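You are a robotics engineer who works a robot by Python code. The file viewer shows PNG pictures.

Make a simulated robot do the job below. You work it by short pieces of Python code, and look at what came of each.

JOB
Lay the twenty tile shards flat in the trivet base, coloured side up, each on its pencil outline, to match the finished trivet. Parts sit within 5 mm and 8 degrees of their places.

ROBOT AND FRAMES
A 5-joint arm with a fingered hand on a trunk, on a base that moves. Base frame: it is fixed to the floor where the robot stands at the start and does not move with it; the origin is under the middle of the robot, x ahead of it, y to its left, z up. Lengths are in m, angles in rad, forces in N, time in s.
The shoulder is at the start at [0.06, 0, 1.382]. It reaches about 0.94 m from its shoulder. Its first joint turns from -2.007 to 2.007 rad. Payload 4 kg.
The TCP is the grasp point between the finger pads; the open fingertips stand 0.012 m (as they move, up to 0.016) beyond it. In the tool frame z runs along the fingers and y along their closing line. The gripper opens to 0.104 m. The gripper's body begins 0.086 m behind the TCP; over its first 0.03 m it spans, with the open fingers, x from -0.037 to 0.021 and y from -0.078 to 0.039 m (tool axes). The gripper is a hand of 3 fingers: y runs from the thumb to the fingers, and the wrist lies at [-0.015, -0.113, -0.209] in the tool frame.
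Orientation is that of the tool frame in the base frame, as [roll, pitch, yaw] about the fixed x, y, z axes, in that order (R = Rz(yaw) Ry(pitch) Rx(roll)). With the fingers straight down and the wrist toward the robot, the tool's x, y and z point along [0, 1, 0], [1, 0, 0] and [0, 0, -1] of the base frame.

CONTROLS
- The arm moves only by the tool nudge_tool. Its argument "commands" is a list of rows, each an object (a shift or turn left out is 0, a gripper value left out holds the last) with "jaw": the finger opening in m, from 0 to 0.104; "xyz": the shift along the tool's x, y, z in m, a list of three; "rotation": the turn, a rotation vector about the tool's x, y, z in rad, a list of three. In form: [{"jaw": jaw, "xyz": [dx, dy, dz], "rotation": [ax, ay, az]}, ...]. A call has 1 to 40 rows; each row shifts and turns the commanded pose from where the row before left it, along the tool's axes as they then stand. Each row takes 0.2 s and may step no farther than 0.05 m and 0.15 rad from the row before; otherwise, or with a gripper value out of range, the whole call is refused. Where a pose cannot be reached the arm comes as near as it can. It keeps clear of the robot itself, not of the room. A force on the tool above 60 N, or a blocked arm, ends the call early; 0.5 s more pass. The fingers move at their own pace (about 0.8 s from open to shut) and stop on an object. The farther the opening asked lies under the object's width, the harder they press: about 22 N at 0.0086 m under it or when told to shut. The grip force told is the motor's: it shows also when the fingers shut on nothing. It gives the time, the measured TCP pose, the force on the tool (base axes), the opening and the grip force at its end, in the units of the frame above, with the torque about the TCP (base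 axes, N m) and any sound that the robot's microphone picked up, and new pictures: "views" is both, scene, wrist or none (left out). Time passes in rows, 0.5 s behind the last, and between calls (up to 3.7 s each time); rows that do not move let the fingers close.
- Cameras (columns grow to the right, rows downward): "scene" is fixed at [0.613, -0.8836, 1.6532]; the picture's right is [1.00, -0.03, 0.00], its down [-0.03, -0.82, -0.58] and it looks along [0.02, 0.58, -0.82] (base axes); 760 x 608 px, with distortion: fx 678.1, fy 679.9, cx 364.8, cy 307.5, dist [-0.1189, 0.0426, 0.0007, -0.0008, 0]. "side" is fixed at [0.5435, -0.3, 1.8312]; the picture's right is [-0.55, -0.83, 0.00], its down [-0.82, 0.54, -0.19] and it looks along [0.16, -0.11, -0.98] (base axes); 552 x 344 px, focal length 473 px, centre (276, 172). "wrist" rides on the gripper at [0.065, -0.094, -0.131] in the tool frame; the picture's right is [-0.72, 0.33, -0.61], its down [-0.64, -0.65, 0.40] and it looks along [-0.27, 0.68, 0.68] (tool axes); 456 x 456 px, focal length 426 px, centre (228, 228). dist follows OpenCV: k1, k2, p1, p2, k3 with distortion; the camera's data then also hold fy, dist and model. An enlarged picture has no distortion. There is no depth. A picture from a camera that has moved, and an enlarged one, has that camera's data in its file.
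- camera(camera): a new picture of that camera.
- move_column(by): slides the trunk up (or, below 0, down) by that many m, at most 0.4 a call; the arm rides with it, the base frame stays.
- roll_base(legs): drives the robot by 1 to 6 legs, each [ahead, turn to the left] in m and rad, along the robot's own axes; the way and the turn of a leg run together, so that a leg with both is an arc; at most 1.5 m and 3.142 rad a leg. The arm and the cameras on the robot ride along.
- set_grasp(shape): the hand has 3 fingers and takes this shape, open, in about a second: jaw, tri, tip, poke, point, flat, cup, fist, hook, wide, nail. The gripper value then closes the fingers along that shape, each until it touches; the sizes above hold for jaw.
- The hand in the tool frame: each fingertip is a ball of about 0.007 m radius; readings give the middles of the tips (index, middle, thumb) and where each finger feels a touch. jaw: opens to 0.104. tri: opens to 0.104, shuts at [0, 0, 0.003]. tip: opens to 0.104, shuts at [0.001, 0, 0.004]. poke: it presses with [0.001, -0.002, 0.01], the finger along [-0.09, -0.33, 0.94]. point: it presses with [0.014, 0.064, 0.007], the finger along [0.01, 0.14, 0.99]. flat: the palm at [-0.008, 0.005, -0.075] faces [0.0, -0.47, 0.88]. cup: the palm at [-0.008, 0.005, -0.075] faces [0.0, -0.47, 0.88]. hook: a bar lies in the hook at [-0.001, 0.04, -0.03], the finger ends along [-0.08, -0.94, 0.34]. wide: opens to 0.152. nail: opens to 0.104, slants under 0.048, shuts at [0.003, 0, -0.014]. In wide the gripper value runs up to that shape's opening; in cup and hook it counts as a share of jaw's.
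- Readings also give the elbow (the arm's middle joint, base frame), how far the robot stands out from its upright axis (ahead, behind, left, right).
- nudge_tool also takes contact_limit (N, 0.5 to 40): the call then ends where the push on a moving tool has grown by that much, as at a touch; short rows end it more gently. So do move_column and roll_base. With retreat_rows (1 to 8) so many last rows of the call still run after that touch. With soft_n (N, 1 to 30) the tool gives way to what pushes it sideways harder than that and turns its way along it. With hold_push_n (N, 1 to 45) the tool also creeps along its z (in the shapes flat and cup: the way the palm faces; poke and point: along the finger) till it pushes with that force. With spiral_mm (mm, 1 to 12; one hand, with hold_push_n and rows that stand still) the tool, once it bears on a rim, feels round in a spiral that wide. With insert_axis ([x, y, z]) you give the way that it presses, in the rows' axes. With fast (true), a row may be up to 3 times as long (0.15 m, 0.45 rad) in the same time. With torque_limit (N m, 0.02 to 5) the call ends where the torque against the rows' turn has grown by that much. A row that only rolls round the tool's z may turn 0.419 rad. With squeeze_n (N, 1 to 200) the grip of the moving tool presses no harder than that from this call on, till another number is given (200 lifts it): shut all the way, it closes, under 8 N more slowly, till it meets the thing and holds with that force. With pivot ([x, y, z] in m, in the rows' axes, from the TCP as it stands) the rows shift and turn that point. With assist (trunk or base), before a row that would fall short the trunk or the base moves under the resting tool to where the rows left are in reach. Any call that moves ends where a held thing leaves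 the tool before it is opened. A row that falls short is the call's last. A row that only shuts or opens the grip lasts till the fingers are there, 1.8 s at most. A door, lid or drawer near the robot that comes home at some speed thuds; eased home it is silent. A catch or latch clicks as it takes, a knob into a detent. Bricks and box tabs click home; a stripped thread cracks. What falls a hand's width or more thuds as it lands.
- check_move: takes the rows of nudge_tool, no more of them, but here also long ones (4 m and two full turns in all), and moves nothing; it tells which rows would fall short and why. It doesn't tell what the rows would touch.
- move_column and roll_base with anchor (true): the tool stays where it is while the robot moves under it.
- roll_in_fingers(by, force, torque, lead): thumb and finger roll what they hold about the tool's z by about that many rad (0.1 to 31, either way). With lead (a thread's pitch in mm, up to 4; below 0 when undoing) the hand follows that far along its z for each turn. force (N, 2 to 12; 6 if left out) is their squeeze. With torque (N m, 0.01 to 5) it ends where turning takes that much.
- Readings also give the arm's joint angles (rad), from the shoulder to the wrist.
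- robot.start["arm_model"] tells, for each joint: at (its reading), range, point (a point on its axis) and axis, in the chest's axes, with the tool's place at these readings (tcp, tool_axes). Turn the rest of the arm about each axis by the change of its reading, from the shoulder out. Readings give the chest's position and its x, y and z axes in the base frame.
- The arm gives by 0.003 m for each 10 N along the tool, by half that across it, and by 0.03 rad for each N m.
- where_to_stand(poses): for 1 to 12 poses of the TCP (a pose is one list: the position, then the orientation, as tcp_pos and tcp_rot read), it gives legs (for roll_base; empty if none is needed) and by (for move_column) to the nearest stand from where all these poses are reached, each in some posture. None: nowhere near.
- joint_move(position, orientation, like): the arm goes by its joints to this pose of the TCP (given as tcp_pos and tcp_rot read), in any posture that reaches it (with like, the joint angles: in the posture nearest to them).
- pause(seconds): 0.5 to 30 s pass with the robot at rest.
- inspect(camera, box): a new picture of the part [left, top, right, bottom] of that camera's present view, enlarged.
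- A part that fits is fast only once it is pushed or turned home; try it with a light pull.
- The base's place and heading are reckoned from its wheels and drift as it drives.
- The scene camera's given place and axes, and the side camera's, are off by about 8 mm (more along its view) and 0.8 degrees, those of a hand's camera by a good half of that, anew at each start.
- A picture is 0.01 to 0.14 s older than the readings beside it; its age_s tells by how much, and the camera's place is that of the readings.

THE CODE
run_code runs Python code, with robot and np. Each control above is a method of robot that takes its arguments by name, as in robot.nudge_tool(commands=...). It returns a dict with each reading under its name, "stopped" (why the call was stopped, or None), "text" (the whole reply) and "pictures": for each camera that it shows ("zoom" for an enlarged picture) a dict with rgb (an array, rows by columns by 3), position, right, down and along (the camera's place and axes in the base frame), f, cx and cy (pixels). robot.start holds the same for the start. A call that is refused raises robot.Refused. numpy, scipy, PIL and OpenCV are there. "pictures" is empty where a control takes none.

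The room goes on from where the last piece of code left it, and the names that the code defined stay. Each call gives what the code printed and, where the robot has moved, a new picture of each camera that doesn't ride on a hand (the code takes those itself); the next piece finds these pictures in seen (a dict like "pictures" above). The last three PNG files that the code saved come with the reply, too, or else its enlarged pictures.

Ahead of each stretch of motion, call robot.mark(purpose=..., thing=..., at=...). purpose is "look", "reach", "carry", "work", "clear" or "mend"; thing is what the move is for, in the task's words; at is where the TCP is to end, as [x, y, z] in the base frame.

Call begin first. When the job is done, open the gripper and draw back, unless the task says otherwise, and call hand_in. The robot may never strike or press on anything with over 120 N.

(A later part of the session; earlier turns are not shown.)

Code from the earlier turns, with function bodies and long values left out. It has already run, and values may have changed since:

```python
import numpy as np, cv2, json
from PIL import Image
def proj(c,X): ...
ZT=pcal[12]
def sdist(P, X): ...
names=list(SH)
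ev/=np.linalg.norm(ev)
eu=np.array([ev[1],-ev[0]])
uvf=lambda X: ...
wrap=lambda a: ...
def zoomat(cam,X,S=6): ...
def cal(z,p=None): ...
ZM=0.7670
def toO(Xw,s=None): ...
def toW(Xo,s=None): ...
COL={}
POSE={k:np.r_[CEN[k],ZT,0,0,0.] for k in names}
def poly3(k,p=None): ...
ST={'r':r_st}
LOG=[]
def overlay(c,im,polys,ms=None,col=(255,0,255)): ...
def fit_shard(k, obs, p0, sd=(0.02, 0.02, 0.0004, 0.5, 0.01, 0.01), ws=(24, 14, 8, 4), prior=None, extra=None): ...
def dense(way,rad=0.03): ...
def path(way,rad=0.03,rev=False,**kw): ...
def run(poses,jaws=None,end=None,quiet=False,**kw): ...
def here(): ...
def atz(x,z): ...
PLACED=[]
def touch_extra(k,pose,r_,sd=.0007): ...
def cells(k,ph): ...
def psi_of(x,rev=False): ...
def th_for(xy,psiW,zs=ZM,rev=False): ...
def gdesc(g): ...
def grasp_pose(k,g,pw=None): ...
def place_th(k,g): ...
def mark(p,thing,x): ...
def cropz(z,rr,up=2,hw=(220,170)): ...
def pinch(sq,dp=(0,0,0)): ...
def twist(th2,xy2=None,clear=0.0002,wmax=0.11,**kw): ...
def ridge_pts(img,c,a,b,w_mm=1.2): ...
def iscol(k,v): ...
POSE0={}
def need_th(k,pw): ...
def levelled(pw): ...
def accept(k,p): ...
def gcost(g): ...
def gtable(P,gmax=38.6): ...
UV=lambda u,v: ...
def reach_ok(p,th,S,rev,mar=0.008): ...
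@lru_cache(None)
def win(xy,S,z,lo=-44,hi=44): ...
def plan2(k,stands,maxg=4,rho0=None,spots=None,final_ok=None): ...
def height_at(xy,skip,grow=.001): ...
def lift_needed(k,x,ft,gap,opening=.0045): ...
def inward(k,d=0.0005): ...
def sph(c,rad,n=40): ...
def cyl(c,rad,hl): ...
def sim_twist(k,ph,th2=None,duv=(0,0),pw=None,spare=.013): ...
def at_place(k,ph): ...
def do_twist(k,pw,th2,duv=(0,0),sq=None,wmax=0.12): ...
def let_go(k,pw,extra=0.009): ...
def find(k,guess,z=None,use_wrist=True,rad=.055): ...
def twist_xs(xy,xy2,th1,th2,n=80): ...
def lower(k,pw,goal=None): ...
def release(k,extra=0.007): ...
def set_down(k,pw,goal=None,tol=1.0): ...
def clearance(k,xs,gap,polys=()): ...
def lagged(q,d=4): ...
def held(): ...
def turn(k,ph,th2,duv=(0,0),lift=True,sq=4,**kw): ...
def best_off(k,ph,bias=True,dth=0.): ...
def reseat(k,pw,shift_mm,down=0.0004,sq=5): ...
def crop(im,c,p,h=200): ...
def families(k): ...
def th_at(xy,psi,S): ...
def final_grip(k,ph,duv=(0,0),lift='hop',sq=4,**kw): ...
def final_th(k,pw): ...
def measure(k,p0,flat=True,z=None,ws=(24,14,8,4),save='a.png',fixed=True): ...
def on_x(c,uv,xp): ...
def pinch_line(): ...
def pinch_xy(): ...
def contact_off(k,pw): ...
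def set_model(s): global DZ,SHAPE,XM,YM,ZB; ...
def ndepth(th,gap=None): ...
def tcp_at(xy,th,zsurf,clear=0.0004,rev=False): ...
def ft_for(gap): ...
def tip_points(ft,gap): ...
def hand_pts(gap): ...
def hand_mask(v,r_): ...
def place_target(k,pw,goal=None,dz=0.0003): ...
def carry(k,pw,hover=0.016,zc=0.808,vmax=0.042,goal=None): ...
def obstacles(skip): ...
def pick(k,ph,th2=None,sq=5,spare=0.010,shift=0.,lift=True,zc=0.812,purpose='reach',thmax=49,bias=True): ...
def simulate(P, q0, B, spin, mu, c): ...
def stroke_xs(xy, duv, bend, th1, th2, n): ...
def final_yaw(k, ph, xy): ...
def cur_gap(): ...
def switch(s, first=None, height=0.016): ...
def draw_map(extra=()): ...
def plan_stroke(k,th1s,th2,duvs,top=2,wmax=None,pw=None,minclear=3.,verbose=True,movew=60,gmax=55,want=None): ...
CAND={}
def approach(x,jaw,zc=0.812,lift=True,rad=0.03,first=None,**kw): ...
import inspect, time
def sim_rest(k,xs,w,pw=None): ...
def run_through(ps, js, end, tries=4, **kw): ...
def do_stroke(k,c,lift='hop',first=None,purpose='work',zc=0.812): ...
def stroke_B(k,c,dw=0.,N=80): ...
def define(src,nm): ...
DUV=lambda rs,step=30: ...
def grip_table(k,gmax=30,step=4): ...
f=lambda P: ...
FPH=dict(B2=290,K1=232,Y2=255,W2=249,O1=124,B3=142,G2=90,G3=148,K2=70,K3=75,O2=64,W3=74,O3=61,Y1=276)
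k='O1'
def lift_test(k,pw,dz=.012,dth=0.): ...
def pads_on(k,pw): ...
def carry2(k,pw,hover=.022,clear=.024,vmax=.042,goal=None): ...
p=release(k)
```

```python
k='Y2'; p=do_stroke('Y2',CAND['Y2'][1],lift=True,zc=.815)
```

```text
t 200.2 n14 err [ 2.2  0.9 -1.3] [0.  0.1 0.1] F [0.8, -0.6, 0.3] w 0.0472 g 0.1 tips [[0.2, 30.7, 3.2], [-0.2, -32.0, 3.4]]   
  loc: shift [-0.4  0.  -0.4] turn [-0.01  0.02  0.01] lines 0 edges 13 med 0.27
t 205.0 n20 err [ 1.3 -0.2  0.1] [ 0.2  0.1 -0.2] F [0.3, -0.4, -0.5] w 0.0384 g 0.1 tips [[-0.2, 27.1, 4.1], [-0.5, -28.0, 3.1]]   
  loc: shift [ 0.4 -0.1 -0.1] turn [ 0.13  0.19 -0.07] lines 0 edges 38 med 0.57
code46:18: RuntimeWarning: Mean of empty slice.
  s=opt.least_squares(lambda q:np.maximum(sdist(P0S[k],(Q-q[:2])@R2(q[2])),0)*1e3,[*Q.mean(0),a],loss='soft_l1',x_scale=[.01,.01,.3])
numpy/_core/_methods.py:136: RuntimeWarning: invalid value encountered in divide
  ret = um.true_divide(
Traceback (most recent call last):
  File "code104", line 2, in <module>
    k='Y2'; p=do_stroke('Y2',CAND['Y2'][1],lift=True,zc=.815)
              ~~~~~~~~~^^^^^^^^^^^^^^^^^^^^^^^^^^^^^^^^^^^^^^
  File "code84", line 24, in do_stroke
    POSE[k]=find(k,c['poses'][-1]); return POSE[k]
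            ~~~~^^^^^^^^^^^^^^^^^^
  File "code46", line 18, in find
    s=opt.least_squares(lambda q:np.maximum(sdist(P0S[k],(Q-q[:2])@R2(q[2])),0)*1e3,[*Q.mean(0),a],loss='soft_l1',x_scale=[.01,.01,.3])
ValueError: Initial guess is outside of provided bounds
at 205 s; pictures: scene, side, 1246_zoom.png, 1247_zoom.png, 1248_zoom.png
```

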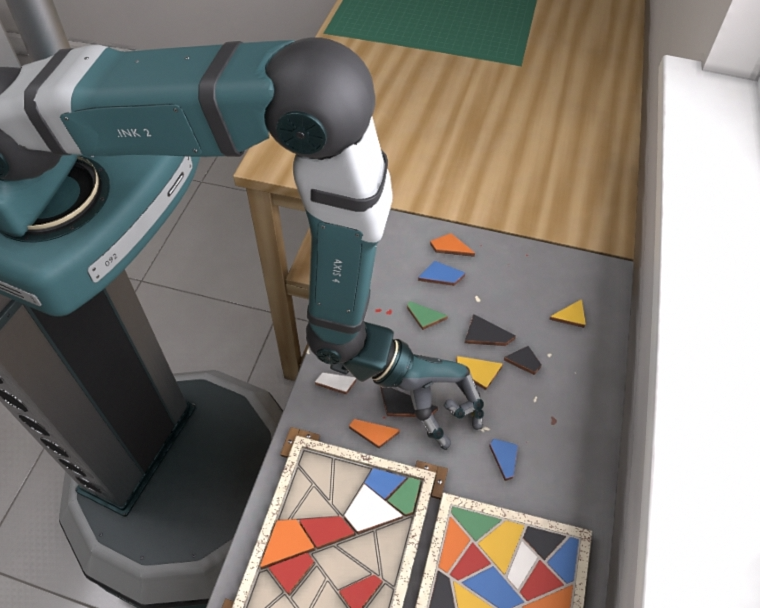

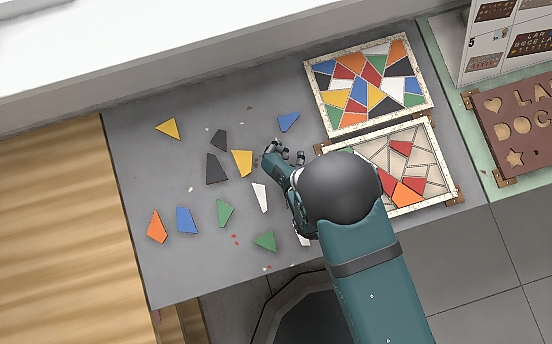

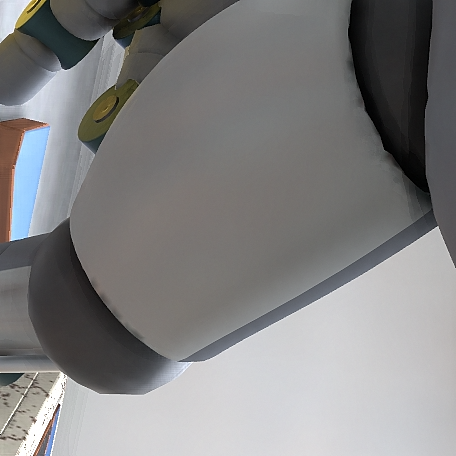

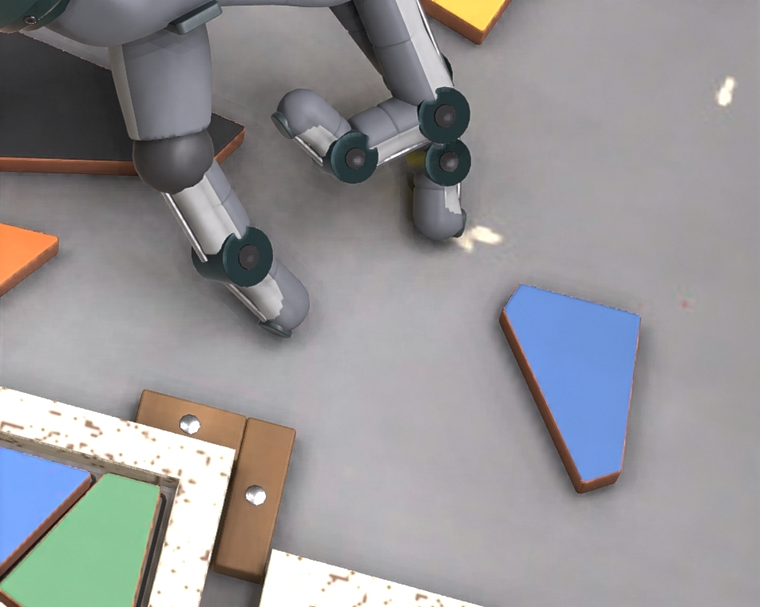

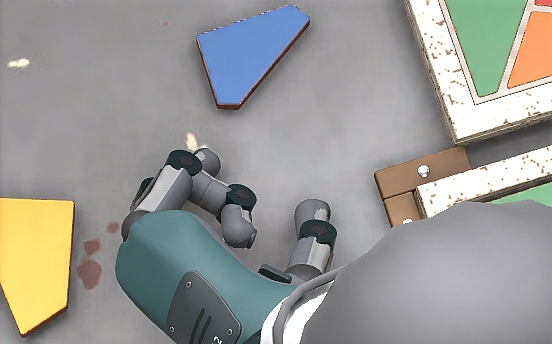

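```python
def draw_stroke(k,c,S=5000):
    pw,xs_,mid,dirs=stroke_B(k,c); hl=(c['g']['w']+.0155)/2; o=uvf(pw[None,:2])[0]
    im=np.full((800,900,3),220,np.uint8); f=lambda P:np.c_[(uvf(P)[:,0]-o[0])*S+400,400-(uvf(P)[:,1]-o[1])*S].astype(np.int32)
    for j,B,z in obstacles(None)[::-1]: cv2.fillPoly(im,[f(B)],tuple(int(a) for a in COL[j]) if j in COL else (150,120,90))
    for q in c['poses']: cv2.polylines(im,[f(poly3(k,q)[:,:2])],True,(120,120,120),1)
    for i in range(0,80,10):
        for s,col in((1,(255,0,255)),(-1,(0,0,255))): cv2.circle(im,tuple(int(a) for a in f((pw[:2]+mid[i]+s*hl*dirs[i])[None])[0]),int(.0073*S),col,3 if i==0 else 1)
    return im
c=CAND['Y2'][1]; Image.fromarray(draw_stroke('Y2',c)).save('a.png')
print(c['xy'],c['duv'],POSE['Y2'],[ (np.round(l[0][0],4),l[1]['tcp_pos'],l[1]['tcp_rot']) for l in LOG[-2:]])
z_=zoomat('side',POSE['Y2'][:3]); Image.fromarray(overlay(cal(z_),z_['rgb'],[poly3('Y2')],[])).save('b.png')
```

```text
[ 0.78243029 -0.42985376] (0.055, -0.02) [ 7.71350378e-01 -4.35773472e-01  7.75783585e-01  5.95680574e-04
  2.72007885e-06 -1.43595080e-06] [(array([ 0.7786, -0.4217,  0.7736]), [0.7808, -0.4208, 0.7723], [-3.14, -0.436, 0.821]), (array([ 0.7441, -0.4636,  0.772 ]), [0.7454, -0.4638, 0.7721], [3.141, 0.816, 2.113])]
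at 205 s; pictures: a.png, b.png
```

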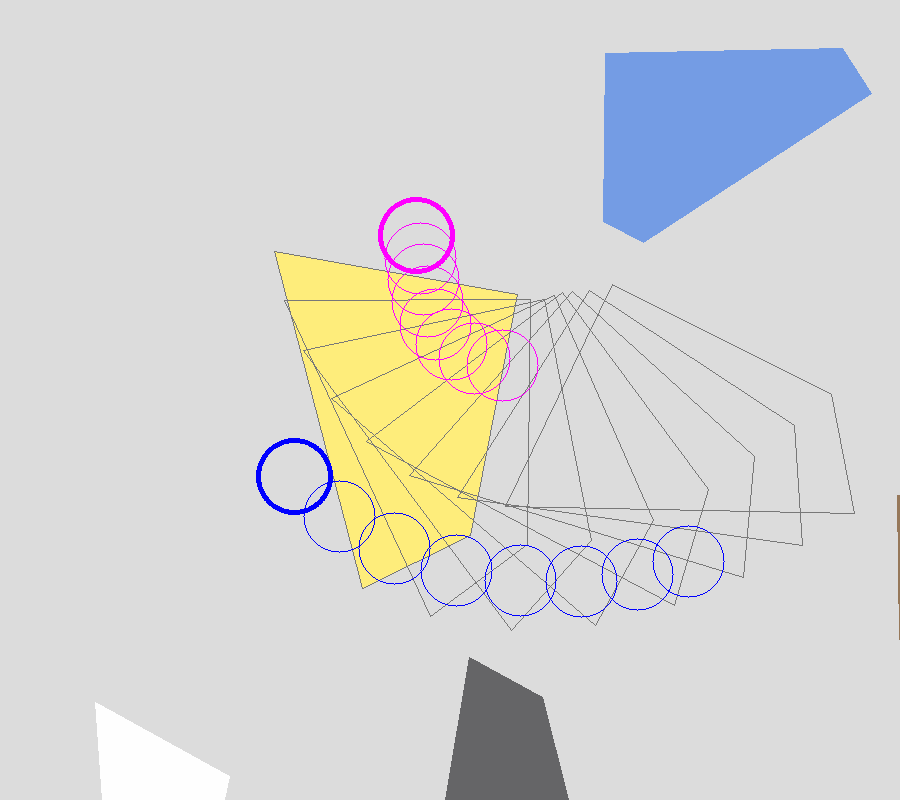

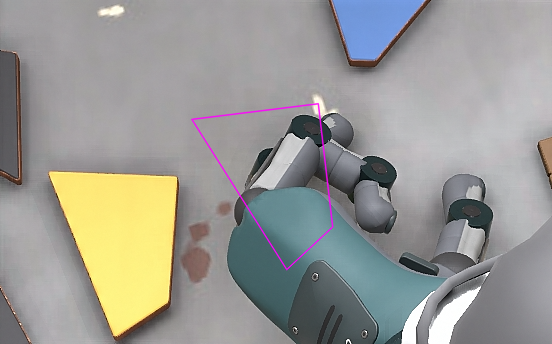

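```python
def fixed_obs(X,S=5):
    o=[]
    for cam in('scene','side'):
        z_=zoomat(cam,X,S=S); o.append((cal(z_),z_['rgb'],None))
    return o
def survey(ks=None,update=False,save=True):
    tiles=[]; out={}
    for j in ks or [a for a in names if a not in PLACED]:
        obs=fixed_obs(POSE[j][:3]); p,ms,inf=fit_shard(j,obs,POSE[j],sd=(.02,.02,.0003,.5,.004,.004),ws=(10,6,4)); out[j]=p
        print(j,'d',np.round((p-POSE[j])[:2]*1e3,1),'%.1f'%np.degrees(wrap(p[3]-POSE[j][3])),inf['inl'],[len(m) for m in ms],inf['rms'])
        def crop(im,c):
            uv=proj(c,POSE[j][:3])[0]; s=.55 if im.shape[0]>400 else .7; return cv2.warpAffine(im,np.array([[s,0,100-uv[0]*s],[0,s,100-uv[1]*s]]),(200,200))
        tiles.append(np.vstack([crop(overlay(c,im,[poly3(j)],[m]),c) for (c,im,_),m in zip(obs,ms)]))
    while len(tiles)%7 and len(tiles)>7: tiles.append(np.zeros_like(tiles[0]))
    if save: Image.fromarray(np.vstack([np.hstack(tiles[i:i+7]) for i in range(0,len(tiles),7)])).save('a.png')
    return out
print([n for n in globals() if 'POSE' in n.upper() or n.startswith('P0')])
y=POSE['Y2'].copy(); y[:2]+=-.055*eu-.0*ev
POSE['Y2']=find('Y2',y,use_wrist=False); print(uvf(POSE['Y2'][None,:2]))
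S_=survey()
```

```text
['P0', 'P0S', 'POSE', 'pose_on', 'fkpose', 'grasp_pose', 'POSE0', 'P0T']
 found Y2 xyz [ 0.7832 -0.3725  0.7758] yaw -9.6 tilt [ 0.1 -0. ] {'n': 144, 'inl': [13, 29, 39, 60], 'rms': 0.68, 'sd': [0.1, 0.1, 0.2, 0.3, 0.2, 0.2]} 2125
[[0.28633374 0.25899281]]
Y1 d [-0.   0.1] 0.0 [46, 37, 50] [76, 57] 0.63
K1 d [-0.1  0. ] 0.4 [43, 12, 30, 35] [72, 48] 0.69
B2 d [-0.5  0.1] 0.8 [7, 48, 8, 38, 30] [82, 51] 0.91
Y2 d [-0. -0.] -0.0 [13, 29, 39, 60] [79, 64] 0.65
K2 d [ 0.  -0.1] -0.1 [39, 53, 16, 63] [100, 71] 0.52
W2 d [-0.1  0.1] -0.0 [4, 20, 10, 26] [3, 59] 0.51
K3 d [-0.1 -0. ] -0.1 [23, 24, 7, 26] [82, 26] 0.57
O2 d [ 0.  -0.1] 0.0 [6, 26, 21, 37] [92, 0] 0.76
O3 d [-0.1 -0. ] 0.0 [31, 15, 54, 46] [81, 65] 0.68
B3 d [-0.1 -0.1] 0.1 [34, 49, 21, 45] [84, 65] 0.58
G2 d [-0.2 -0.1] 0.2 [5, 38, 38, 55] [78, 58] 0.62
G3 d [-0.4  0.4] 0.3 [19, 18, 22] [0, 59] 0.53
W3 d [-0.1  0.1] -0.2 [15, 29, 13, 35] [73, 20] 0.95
at 205 s; pictures: a.png
```

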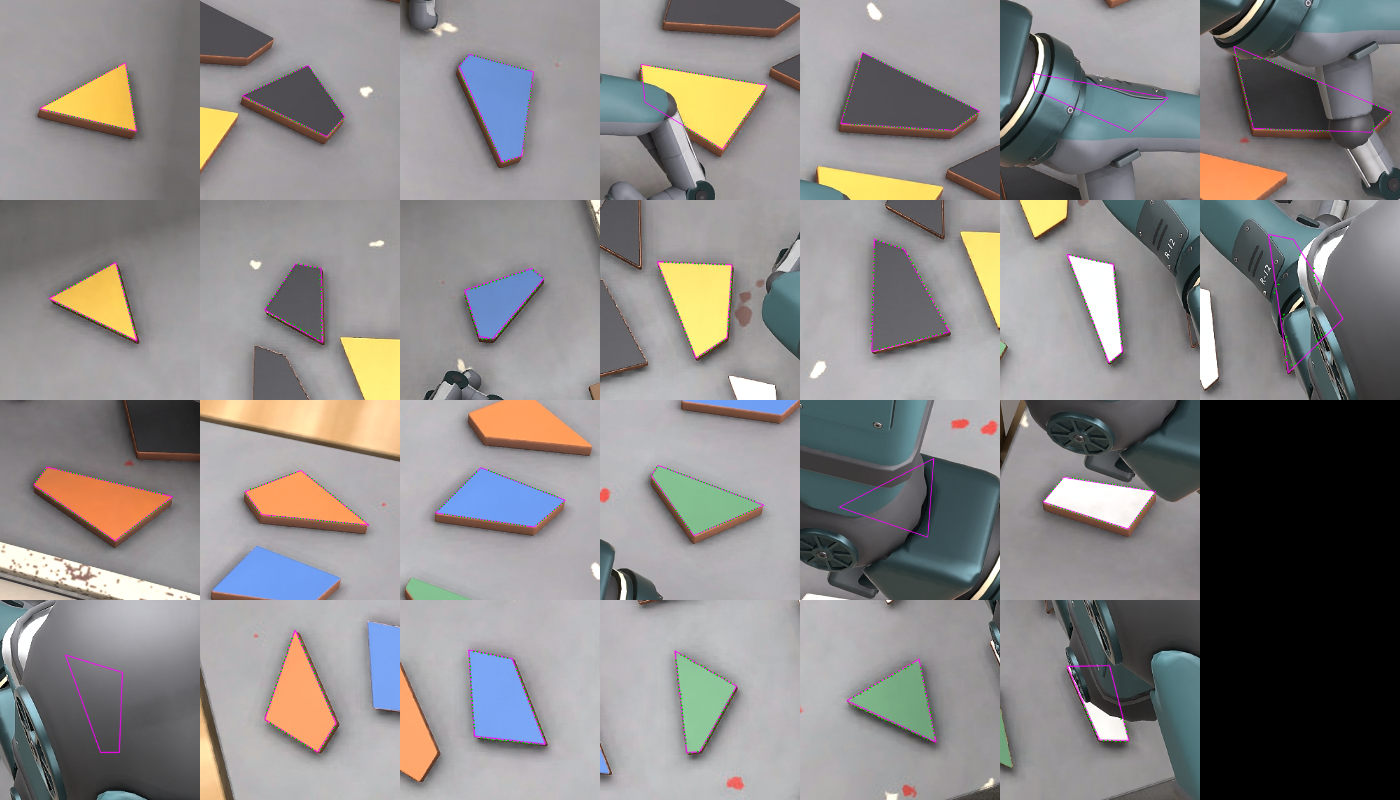

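```python
print(POSE0['Y2'], uvf(POSE0['Y2'][None,:2]))
a=robot.start['pictures']; print(a.keys())
im0=a['side']['rgb'] if 'side' in a else None
b=robot.camera(camera='scene')['pictures']['scene']['rgb']
Image.fromarray(np.hstack([cv2.resize(x_[200:500,290:640],None,fx=2,fy=2) for x_ in (a['scene']['rgb'],b)])).save('a.png')
# when did the hand pass low over Y2's first place?
for i,(c_,r_) in enumerate(LOG):
    q=toW(np.array(r_['tcp_pos'])); u=uvf(q[None,:2])[0]
    if np.linalg.norm(u-[.33,.265])<.13: print(i,r_['time_s'],r_['shape'],np.round(u,3),round(r_['tcp_pos'][2],4),np.round(np.degrees(r_['tcp_rot'][1])),r_['gripper_width'],r_['wrist_force'])
```

```text
[ 7.71350378e-01 -4.35773472e-01  7.75783585e-01  5.95680574e-04
  2.72007885e-06 -1.43595080e-06] [[0.35033703 0.26610809]]
dict_keys(['scene', 'wrist', 'side'])
0 11.0 tip [0.365 0.282] 1.0111 -0.0 0.0613 [0.2, -0.8, 0.3]
1 15.6 tip [0.369 0.373] 0.7783 -10.0 0.065 [-0.7, -0.5, 0.0]
2 17.8 tip [0.369 0.373] 0.7715 -10.0 0.0656 [0.9, 1.1, 1.4]
3 19.7 tip [0.369 0.373] 0.7723 -10.0 0.043 [0.4, -1.1, 0.1]
60 146.8 nail [0.441 0.289] 0.755 -2.0 0.0463 [-0.5, -0.2, -0.8]
61 147.8 nail [0.439 0.289] 0.7546 -2.0 0.033 [0.7, 0.0, 0.3]
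62 149.5 nail [0.431 0.295] 0.7551 10.0 0.0174 [-0.2, 0.3, 0.2]
63 151.4 nail [0.431 0.296] 0.7918 10.0 0.0271 [-0.4, -0.8, -0.3]
64 155.1 tip [0.457 0.281] 0.773 -26.0 0.0368 [0.4, 0.0, -0.3]
65 159.6 tip [0.414 0.324] 0.7739 24.0 0.0271 [0.2, 0.3, -0.7]
69 171.5 tip [0.286 0.348] 0.7736 -32.0 0.0449 [0.5, -0.4, -0.1]
70 176.6 tip [0.241 0.317] 0.7723 47.0 0.037 [1.4, 0.3, -0.2]
81 200.2 tip [0.342 0.277] 0.7723 -25.0 0.0472 [0.8, -0.6, 0.3]
82 205.0 tip [0.393 0.255] 0.7721 47.0 0.0384 [0.3, -0.4, -0.5]
at 205 s; pictures: a.png
```

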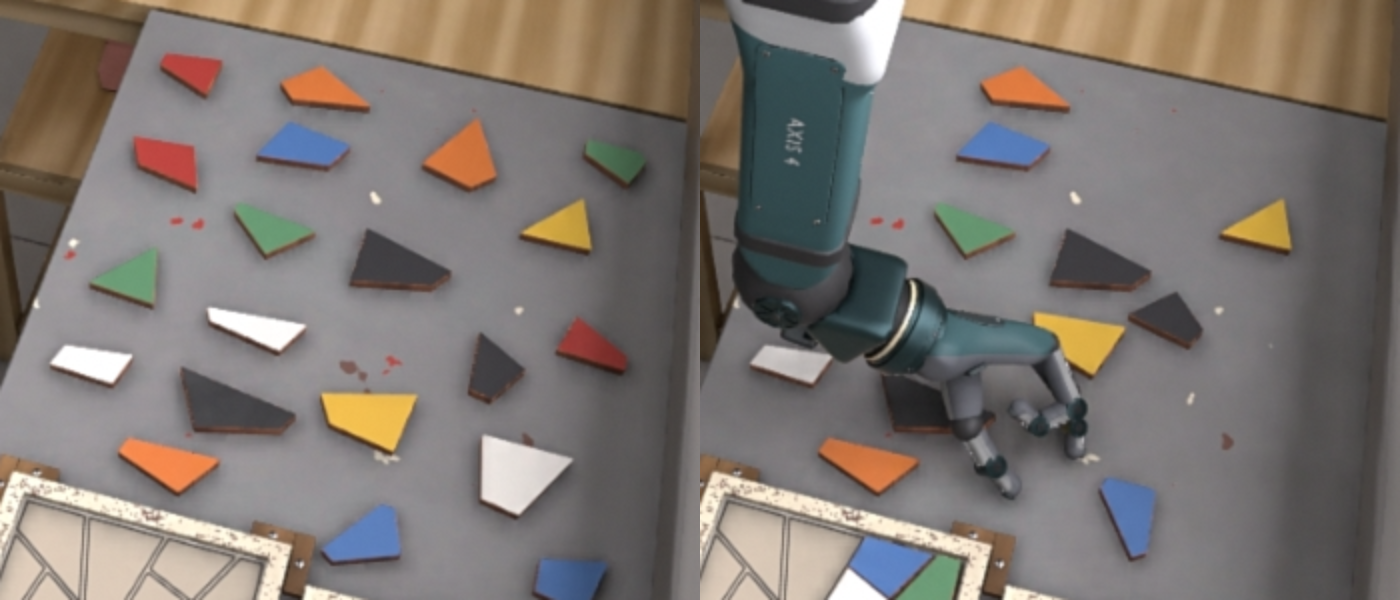

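```python
for i in range(56,70):
    c_,r_=LOG[i]; q=toW(np.array(r_['tcp_pos'])); u=uvf(q[None,:2])[0]
    print(i,r_['time_s'],r_['shape'],np.round(u,3),round(r_['tcp_pos'][2],4),np.round(np.degrees(r_['tcp_rot'][1])),r_['gripper_width'],r_['wrist_force'],r_.get('chest position'),r_['stopped'])
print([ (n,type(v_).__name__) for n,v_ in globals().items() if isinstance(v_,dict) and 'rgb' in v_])
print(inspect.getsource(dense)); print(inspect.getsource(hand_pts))
```

```text
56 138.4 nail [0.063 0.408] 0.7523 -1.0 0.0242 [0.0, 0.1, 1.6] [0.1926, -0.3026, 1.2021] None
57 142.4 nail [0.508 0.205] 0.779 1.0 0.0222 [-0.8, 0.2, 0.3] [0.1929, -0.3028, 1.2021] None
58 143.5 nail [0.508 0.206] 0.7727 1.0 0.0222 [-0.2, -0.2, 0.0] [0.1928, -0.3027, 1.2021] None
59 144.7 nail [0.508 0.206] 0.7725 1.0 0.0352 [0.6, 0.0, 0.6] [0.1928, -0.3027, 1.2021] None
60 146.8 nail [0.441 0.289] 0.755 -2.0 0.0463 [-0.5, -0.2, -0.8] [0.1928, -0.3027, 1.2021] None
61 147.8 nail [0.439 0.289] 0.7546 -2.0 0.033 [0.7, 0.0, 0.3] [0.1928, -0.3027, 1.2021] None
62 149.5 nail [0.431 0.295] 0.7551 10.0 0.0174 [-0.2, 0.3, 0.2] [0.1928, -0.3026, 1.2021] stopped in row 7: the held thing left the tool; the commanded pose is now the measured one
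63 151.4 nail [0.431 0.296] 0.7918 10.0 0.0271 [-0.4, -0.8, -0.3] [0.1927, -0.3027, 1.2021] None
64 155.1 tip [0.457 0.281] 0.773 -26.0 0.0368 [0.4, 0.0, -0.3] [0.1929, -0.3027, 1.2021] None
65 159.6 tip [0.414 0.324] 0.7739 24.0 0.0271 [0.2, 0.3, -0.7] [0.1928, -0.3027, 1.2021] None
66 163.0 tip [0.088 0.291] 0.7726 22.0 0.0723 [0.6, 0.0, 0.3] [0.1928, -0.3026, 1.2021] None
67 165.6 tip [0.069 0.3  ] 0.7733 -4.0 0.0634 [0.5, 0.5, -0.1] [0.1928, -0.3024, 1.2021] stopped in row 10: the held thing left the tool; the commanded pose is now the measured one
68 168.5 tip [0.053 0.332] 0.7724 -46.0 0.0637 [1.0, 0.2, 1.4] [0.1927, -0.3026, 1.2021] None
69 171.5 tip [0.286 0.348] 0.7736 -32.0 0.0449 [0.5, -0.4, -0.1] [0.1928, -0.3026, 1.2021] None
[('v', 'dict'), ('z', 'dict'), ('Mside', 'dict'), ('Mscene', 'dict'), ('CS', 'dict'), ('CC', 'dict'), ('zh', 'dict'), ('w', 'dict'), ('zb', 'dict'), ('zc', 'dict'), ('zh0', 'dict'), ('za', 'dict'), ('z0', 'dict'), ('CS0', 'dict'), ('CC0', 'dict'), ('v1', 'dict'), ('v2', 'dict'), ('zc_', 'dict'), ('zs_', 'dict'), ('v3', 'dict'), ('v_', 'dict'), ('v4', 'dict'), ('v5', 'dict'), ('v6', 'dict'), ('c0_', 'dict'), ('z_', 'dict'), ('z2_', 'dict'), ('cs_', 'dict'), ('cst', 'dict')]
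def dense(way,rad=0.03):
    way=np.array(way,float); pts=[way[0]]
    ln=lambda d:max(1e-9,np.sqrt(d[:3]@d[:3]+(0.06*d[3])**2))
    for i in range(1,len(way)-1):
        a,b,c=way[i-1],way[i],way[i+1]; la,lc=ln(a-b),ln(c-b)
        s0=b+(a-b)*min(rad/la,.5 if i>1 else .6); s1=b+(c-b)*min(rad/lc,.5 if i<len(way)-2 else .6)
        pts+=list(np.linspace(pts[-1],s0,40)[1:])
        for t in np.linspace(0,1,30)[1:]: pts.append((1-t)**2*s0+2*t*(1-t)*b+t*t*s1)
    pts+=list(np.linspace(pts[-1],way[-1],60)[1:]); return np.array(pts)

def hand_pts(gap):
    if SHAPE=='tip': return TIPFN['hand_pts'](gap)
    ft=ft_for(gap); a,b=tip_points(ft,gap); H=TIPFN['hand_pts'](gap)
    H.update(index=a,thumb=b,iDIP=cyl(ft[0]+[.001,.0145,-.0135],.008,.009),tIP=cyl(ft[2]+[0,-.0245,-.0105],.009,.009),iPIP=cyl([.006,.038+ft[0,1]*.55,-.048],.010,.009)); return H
at 205 s; pictures: none, as the robot has not moved
```

```python
import os
fs=sorted(f_ for f_ in os.listdir('.') if f_.endswith('.png')); print(len(fs),fs[:10],fs[-10:])
```

```text
5 ['a.png', 'b.png', 'c.png', 'mscene.png', 'mside.png'] ['a.png', 'b.png', 'c.png', 'mscene.png', 'mside.png']
at 205 s; pictures: none, as the robot has not moved
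```

```python
def path_clear(ps,k,gaps):
    best=(None,1); OB=obstacles(k); P0_=[ST['cmd']]+list(ps)
    for gap in gaps:
        H=np.vstack(list(hand_pts(gap).values()))[::3]
        for (pa,Ra),(pb,Rb) in zip(P0_[:-1],P0_[1:]):
            for t in(.25,.5,.75,1):
                Q=toW(pa+(pb-pa)*t+(H@Ra.T)*(1-t)+(H@Rb.T)*t); Q=Q[Q[:,2]<ZM+.035]
                if not len(Q): continue
                for j,B,z in OB:
                    d=np.maximum(sdist(B,Q[:,:2]),Q[:,2]-z).min()
                    if d<best[1]: best=(j,d)
    return best[0],round(best[1]*1e3,1)
def approach(x,jaw,zc=0.812,lift=True,rad=0.03,first=None,k=None,**kw):
    h=here(); zl=lambda a:a[2]-ndepth(a[3]); base=toO([.7,-.4,ZM])[2]
    if lift=='hop':
        far=np.linalg.norm((x-h)[:2])>.05; up_=.025 if far else .019
        z=max(h[2] if zl(h)>base+.016 else h[2]+up_,x[2]+up_); way=([atz(h,z)] if z>h[2]+.003 else [])+[atz(x,z),x]; rad=0.011 if far else .008; kw=dict(wmax=.14,vmax=.04 if far else .025)
    else: way=([atz(h,zc)] if h[2]<zc-.004 else [])+[atz(x,zc-.008),x]
    ps=path(way,rad,**kw); js=[None]*len(ps)
    free=h[2]+.012 if zl(h)<base+.03 and len(way)>2 else -1
    i0=next((i for i,(p,_) in enumerate(ps) if p[2]>free),0); ij=min(i0+1,len(ps)-1) if free>0 else 0; js[ij]=jaw
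    keep=ST['cmd']; ST['cmd']=ps[min(ij,1)]; cl=path_clear(ps[min(ij,1)+1:],k,[jaw]); ST['cmd']=keep; print('  way clear',cl); assert cl[1]>1.2
    if first is not None: ps=[ST['cmd']]+ps; js=[first]+js
    return run(ps,js,end=x)
def check_pose(k):
    obs=fixed_obs(POSE[k][:3]); p,ms,inf=fit_shard(k,obs,POSE[k],sd=(.02,.02,.0003,.5,.004,.004),ws=(8,4))
    d=np.linalg.norm((p-POSE[k])[:2])*1e3; a=np.degrees(wrap(p[3]-POSE[k][3])); print('  check',k,'%.1f mm %.1f deg'%(d,a),inf['inl'])
    assert sum(inf['inl'])>35 and d<1.5 and abs(a)<2.5
define(inspect.getsource(pick).replace("first=first)","first=first,k=k)").replace("    zc+=DZ; g=best_off","    (check_pose(k) if ST.get('chk',1) else 0); zc+=DZ; g=best_off"),'pick')
define(inspect.getsource(do_stroke).replace("first=first)","first=first,k=k)").replace("    g=c['g']; ST['gap']","    (check_pose(k) if ST.get('chk',1) else 0); g=c['g']; ST['gap']"),'do_stroke')
POSE['B2']=np.r_[S_['B2'][:2],ZT,S_['B2'][3],0,0]
CAND['B3']=plan_stroke('B3',[-47,-40],46,DUV((.03,.045,.06),20),top=6)
draw_map()
```

```text
B3 th -47>46 duv (-30, -52) off -4 w 35 e(3, 1) g 18 hand -89 rot [ -94.  -91.  -96.  -99. -101.] mar 15.5 spread 0.7 ('iDIP-O3', 4.8)
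  B3 th -47>46 duv (-10, -59) off -8 w 34 e(3, 1) g 18 hand -91 rot [ -95.  -91.  -97. -101. -103.] mar 19.2 spread 0.9 ('iDIP-O3', 6.2)
  B3 th -47>46 duv (-30, -52) off -2 w 35 e(3, 1) g 18 hand -89 rot [ -94.  -91.  -95.  -99. -101.] mar 13.5 spread 0.8 ('iDIP-O3', 4.2)
  B3 th -47>46 duv (-10, -59) off -6 w 34 e(3, 1) g 18 hand -91 rot [ -95.  -91.  -97. -100. -102.] mar 17.6 spread 1.0 ('iDIP-O3', 5.5)
  B3 th -47>46 duv (-10, -59) off -10 w 33 e(3, 1) g 18 hand -91 rot [ -96.  -92.  -98. -102. -104.] mar 16.7 spread 0.9 ('iDIP-O3', 6.4)
  B3 th -47>46 duv (-10, -59) off -4 w 35 e(3, 1) g 18 hand -91 rot [ -94.  -91.  -96. -101. -102.] mar 15.7 spread 1.1 ('iDIP-O3', 4.8)
   blocked {'shard-O3': 3}
at 205 s; pictures: a.png
```

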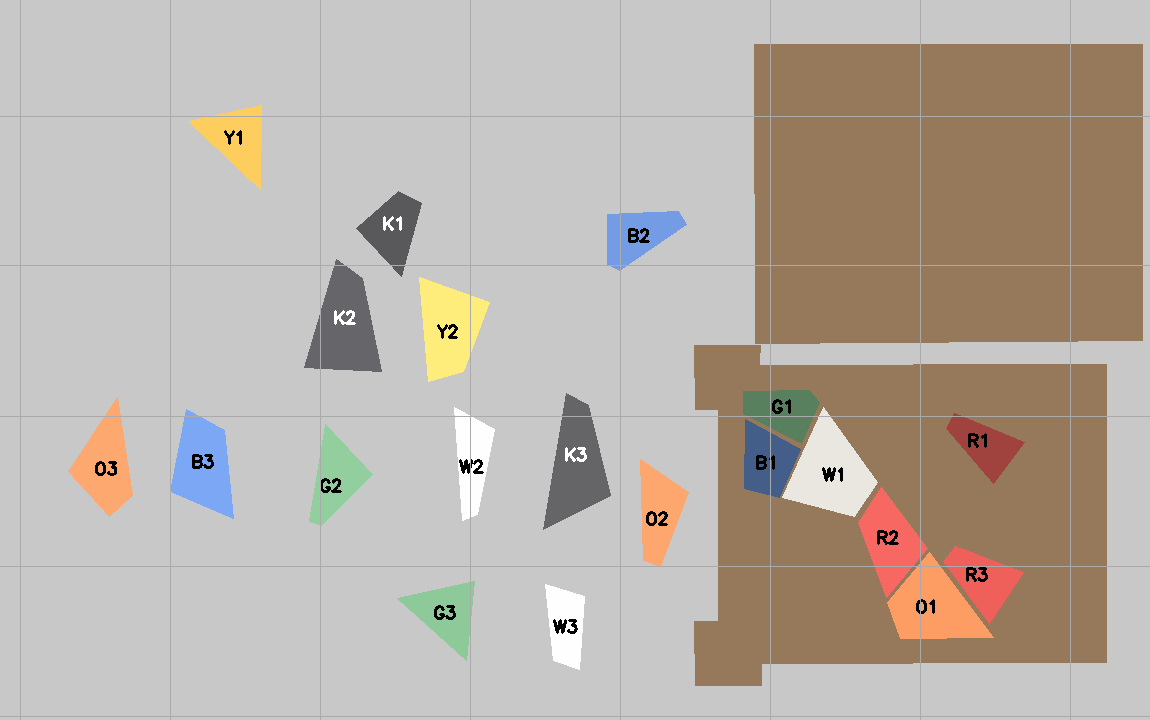

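```python
c=CAND['B3'][1]; ST['comw']=1; sim_twist('B3',142,None,(0,0),pw=c['poses'][-1],spare=.010); at_place('B3',142); ST['comw']=0
k='B3'; p=do_stroke('B3',c,lift='hop')
```

```text
B3 142 g 9 com 1.3 mar 7.0 w 53.0 th -21->11 yaw -95->-139 reach True open [('index-O3', 1.4), ('iDIP-O3', 9.0)] sweep [('index-O3', 2.6), ('shard-O3', 8.7)]
   place B3 142 g 9 com 1.3 mar 7.0 w 53.0 th 11 lift [9.4 9.4] reach True
  check B3 0.1 mm 0.1 deg [34, 49, 21, 45]
  way clear ('O3', np.float64(6.2))
t 207.9 n12 err [ 0.7 -0.9 -1. ] [-0.1  0.1 -0. ] F [0.4, -0.5, 0.1] w 0.0416 g 0.1 tips [[0.2, 27.1, 4.1], [0.0, -28.6, 3.9]]   
  loc: shift [-0.1  0.8 -0.3] turn [-0.01  0.05 -0.01] lines 0 edges 45 med 0.37
t 213.4 n24 err [ 1.1  0.3 -0.5] [-0.3  0.   0.2] F [0.1, -0.8, 0.5] w 0.0323 g 0.4 tips [[0.2, 24.8, 3.4], [0.1, -24.0, 2.7]] touch [[-1.2, 18.0, 3.7], None, [0.1, -17.5, 5.9]]  
  loc: shift [ 0.7 -0.8  0. ] turn [-0.13 -0.02  0.05] lines 0 edges 55 med 0.77
 found B3 xyz [ 0.7002 -0.1599  0.7758] yaw -88.3 tilt [ 0. -0.] {'n': 157, 'inl': [69, 39, 0, 47], 'rms': 0.73, 'sd': [0.2, 0.1, 0.2, 0.3, 0.2, 0.2]} 1698
at 213 s; pictures: scene, side, a.png
```

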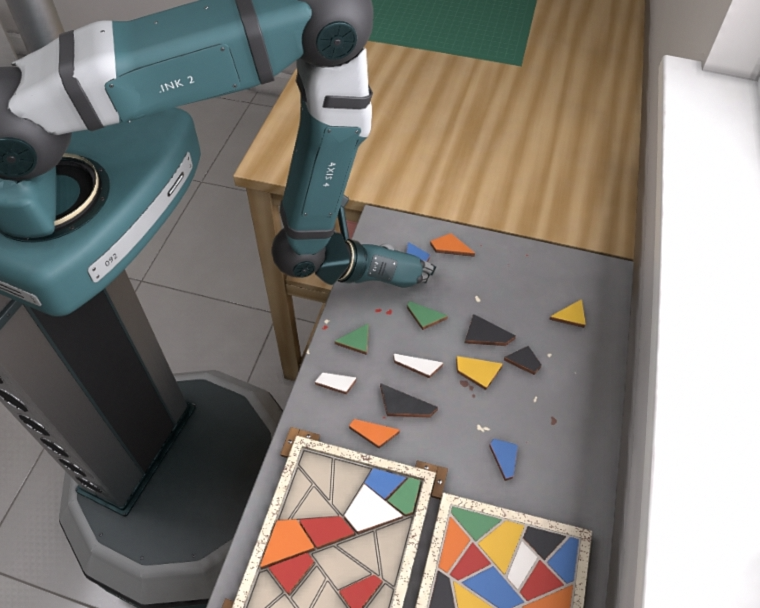

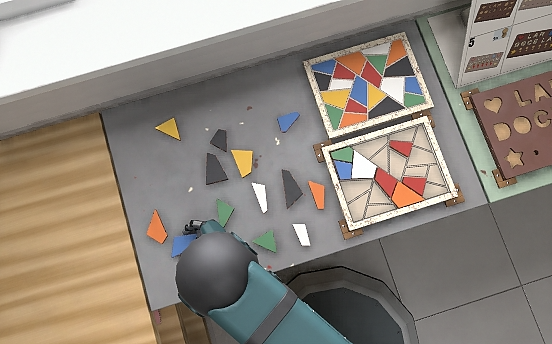

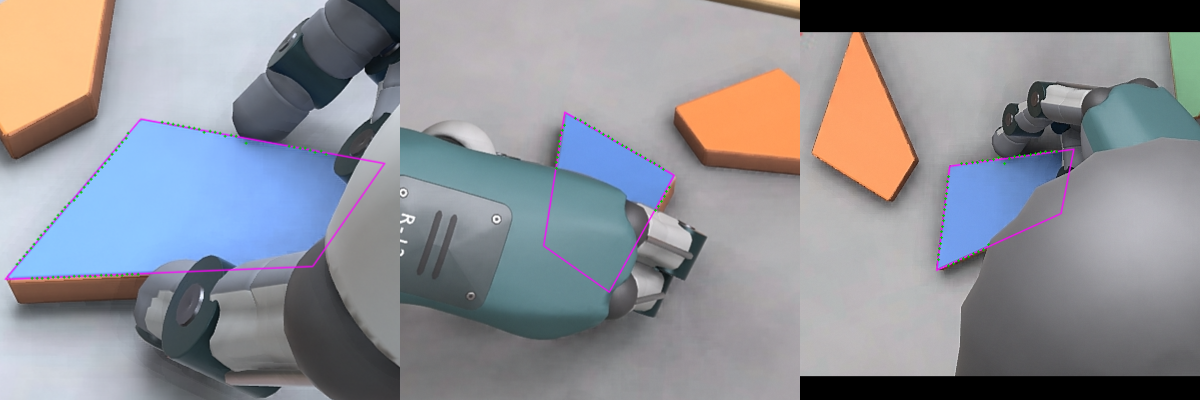

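```python
CAND['Y2']=plan_stroke('Y2',[46,39,32,25,18],-47,DUV((.04,.06,.08),20),top=4,movew=30)
CAND['K1']=plan_stroke('K1',[46,39,32,25,18],-30,DUV((.03,.05),20),top=3,want=64,movew=30)
CAND['K1b']=plan_stroke('K1',[32,25,18,10],-46,DUV((.03,.05),20),top=3,want=64,movew=30)
```

```text
Y2 th 46>-47 duv (80, 0) off 12 w 39 e(2, 3) g 54 hand 87 rot [ 92.  87.  97.  92. 102.] mar 11.4 spread 1.2 ('shard-K3', 8.3)
  Y2 th 46>-47 duv (80, 0) off 10 w 42 e(2, 3) g 54 hand 87 rot [ 93.  89.  97.  94. 103.] mar 8.6 spread 1.6 ('thumb-K3', 6.8)
  Y2 th 46>-47 duv (80, 0) off 8 w 45 e(2, 3) g 53 hand 87 rot [ 94.  90.  97.  95. 103.] mar 5.9 spread 2.0 ('thumb-K3', 5.7)
  Y2 th 46>-47 duv (60, 0) off 6 w 48 e(2, 3) g 53 hand 89 rot [ 93.  88.  98.  93. 103.] mar 4.2 spread 2.9 ('thumb-W2', 6.3)
   blocked {'thumb-K3': 6, 'shard-B2': 2, 'shard-K3': 2}
   blocked {'shard-Y2': 26, 'thumb-Y2': 35, 'thumb-K2': 9}
  K1 th 10>-46 duv (38, 32) off 10 w 34 e(2, 3) g 47 hand 57 rot [56. 51. 61. 55. 65.] mar 6.5 spread 2.2 ('thumb-K2', 3.8)
  K1 th 10>-46 duv (38, 32) off 8 w 38 e(2, 3) g 47 hand 57 rot [57. 53. 61. 57. 65.] mar 3.4 spread 2.5 ('thumb-Y2', 3.1)
   blocked {'shard-Y2': 10, 'thumb-Y2': 41, 'thumb-K2': 17}
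at 213 s; pictures: none, as the robot has not moved
```

```python
c=CAND['Y2'][0]; Image.fromarray(draw_stroke('Y2',c,4000)).save('b.png')
k='Y2'; p=do_stroke('Y2',c,lift='hop',first=cur_gap()+.008)
```

```text
check Y2 0.2 mm 0.0 deg [19, 42, 39, 60]
  way clear ('K2', np.float64(13.6))
t 216.9 n12 err [ 1.8 -1.5  0.2] [ 0.1  0.1 -0.1] F [-0.2, -0.4, 1.1] w 0.0468 g 0.0 tips [[0.3, 31.2, 4.0], [0.4, -32.0, 2.8]] touch [None, None, [-6.2, -35.2, 11.7]]  
  loc: shift [ 0.1 -1.7 -0.4] turn [-0.03  0.02 -0.06] lines 0 edges 96 med 0.58
t 222.3 n23 err [ 0.  -0.8  0.4] [-0.2  0.2  0. ] F [-0.3, 0.6, -0.5] w 0.0396 g 0.1 tips [[0.6, 27.1, 3.9], [0.1, -27.6, 1.8]]   
  loc: shift [ 0.1  0.4 -0.2] turn [-0.14  0.13  0.03] lines 0 edges 43 med 0.28
 found Y2 xyz [ 0.7763 -0.4545  0.7756] yaw 74.4 tilt [ 0.1 -0.1] {'n': 157, 'inl': [21, 40, 38, 58], 'rms': 0.73, 'sd': [0.1, 0.1, 0.2, 0.3, 0.2, 0.2]} 2138
at 222 s; pictures: scene, side, b.png, a.png
```

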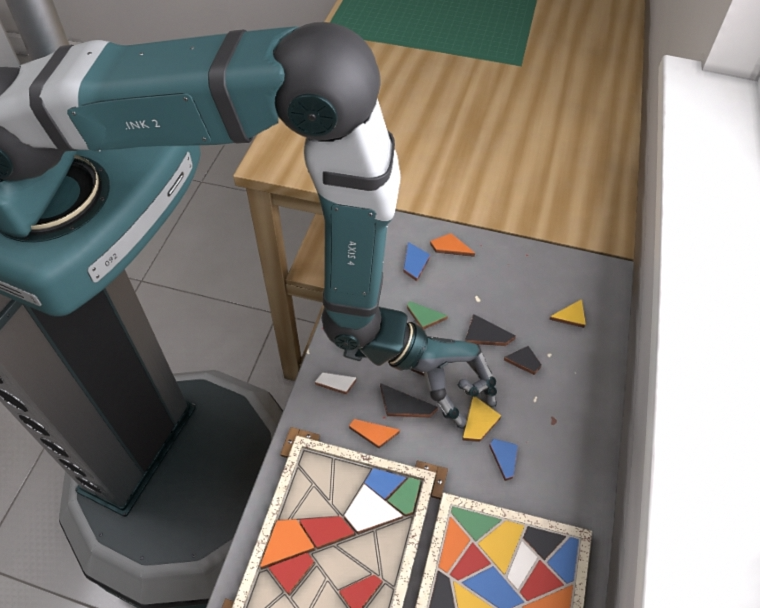

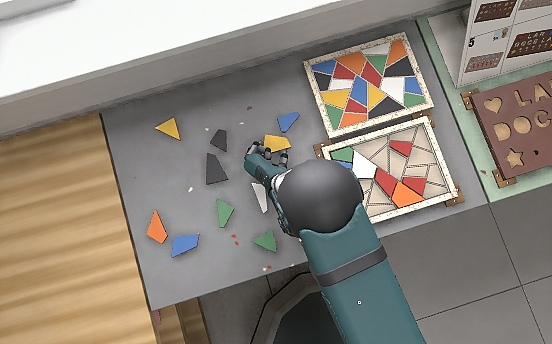

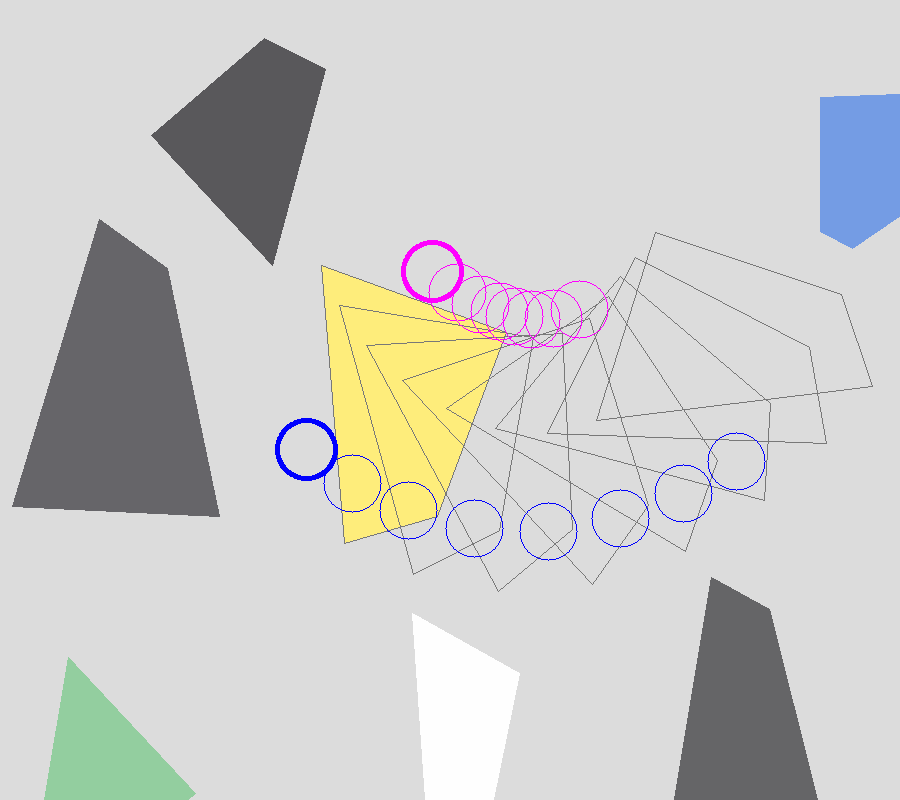

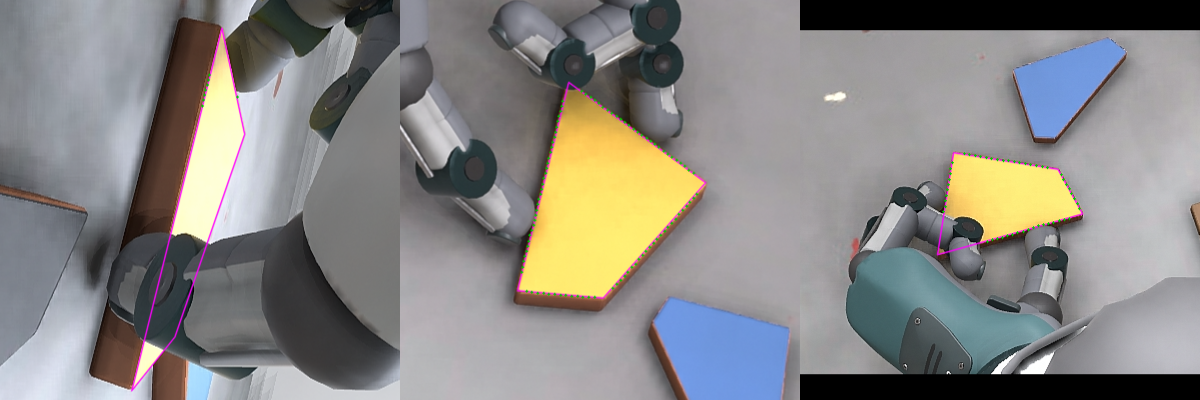

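```python
ST['comw']=1
for ph in(140,142,145): sim_twist('B3',ph,None,(0.01,-.01),spare=.009)
set_model('nail')
for ph in(287,290,293): sim_twist('B2',ph,None,(0,0),spare=.010)
for ph in(253,256): sim_twist('Y2',ph,None,(-.02,0),spare=.010)
set_model('tip'); ST['comw']=0
CAND['G2']=plan_stroke('G2',[-47,-40,-32,-25,-18],46,DUV((.04,.06),20),top=4,movew=30)
CAND['G3']=plan_stroke('G3',[-47,-40,-32,-25,-18],46,DUV((.04,.06),20),top=4,movew=30)
draw_map()
```

```text
B3 140 g 6 com 1.6 mar 6.0 w 52.8 th -25->13 yaw -88->-139 reach True open [('index-O3', 0.6), ('iDIP-O3', 8.8)] sweep [('index-O3', 3.8), ('iDIP-O3', 10.0)]
B3 142 g 9 com 1.3 mar 7.0 w 53.0 th -27->11 yaw -88->-139 reach True open [('index-O3', 1.3), ('iDIP-O3', 10.2)] sweep [('index-O3', 4.2), ('iDIP-O3', 10.3)]
B3 145 g 13 com 0.1 mar 7.6 w 53.3 th -31->9 yaw -88->-139 reach True open [('index-O3', 2.6), ('iDIP-O3', 11.0)] sweep [('index-O3', 5.6), ('iDIP-O3', 11.0)]
B2 287 g 20 com 0.5 mar 16.9 w 28.7 th -13->-18 yaw 71->77 reach True open [('tIP-mat', 9.4), ('iDIP-mat', 11.9)] sweep [('tIP-mat', 8.1), ('iDIP-mat', 10.4)]
B2 290 g 16 com 0.5 mar 15.7 w 28.6 th -16->-20 yaw 71->77 reach True open [('tIP-mat', 9.1), ('iDIP-mat', 11.5)] sweep [('tIP-mat', 7.7), ('iDIP-mat', 10.0)]
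B2 293 g 21 com 0.4 mar 14.5 w 28.8 th -18->-23 yaw 71->77 reach True open [('tIP-mat', 8.8), ('iDIP-mat', 11.2)] sweep [('tIP-mat', 7.4), ('iDIP-mat', 9.5)]
Y2 253 g 15 com 0.5 mar 21.6 w 37.2 th 13->-7 yaw 74->104 reach True open [('mPIP-B2', 2.4), ('index-B2', 2.7)] sweep [('mPIP-B2', 1.6), ('index-B2', 3.1)]
Y2 256 g 14 com 0.5 mar 20.1 w 37.2 th 10->-9 yaw 74->104 reach True open [('thumb-K3', 2.3), ('tIP-K3', 2.3)] sweep [('mPIP-B2', 2.4), ('iDIP-B2', 4.5)]
  G2 th -18>46 duv (46, 39) off -0 w 33 e(3, 1) g 39 hand -78 rot [-83. -79. -87. -85. -92.] mar 8.5 spread 2.0 ('shard-W2', 3.6)
  G2 th -18>46 duv (30, 52) off 12 w 24 e(3, 1) g 41 hand -77 rot [-80. -78. -88. -88. -93.] mar 15.4 spread 1.4 ('index-K2', 3.6)
   blocked {'shard-W2': 56, 'index-K2': 12}
  G3 th -18>46 duv (-46, 39) off -0 w 46 e(1, 0) g 43 hand -68 rot [-80. -76. -84. -80. -84.] mar 5.6 spread 1.9 ('mPIP-W2', 5.2)
  G3 th -18>46 duv (-56, 20) off 2 w 49 e(1, 0) g 43 hand -66 rot [-73. -70. -77. -74. -78.] mar 4.8 spread 2.2 ('mPIP-W2', 11.4)
  G3 th -18>46 duv (-56, 20) off -0 w 46 e(1, 0) g 43 hand -66 rot [-73. -70. -77. -74. -78.] mar 7.3 spread 2.2 ('mPIP-W2', 9.9)
  G3 th -18>46 duv (-56, 20) off -2 w 43 e(1, 0) g 43 hand -66 rot [-73. -69. -77. -73. -79.] mar 9.7 spread 2.1 ('mPIP-W2', 9.9)
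at 222 s; pictures: a.png
```

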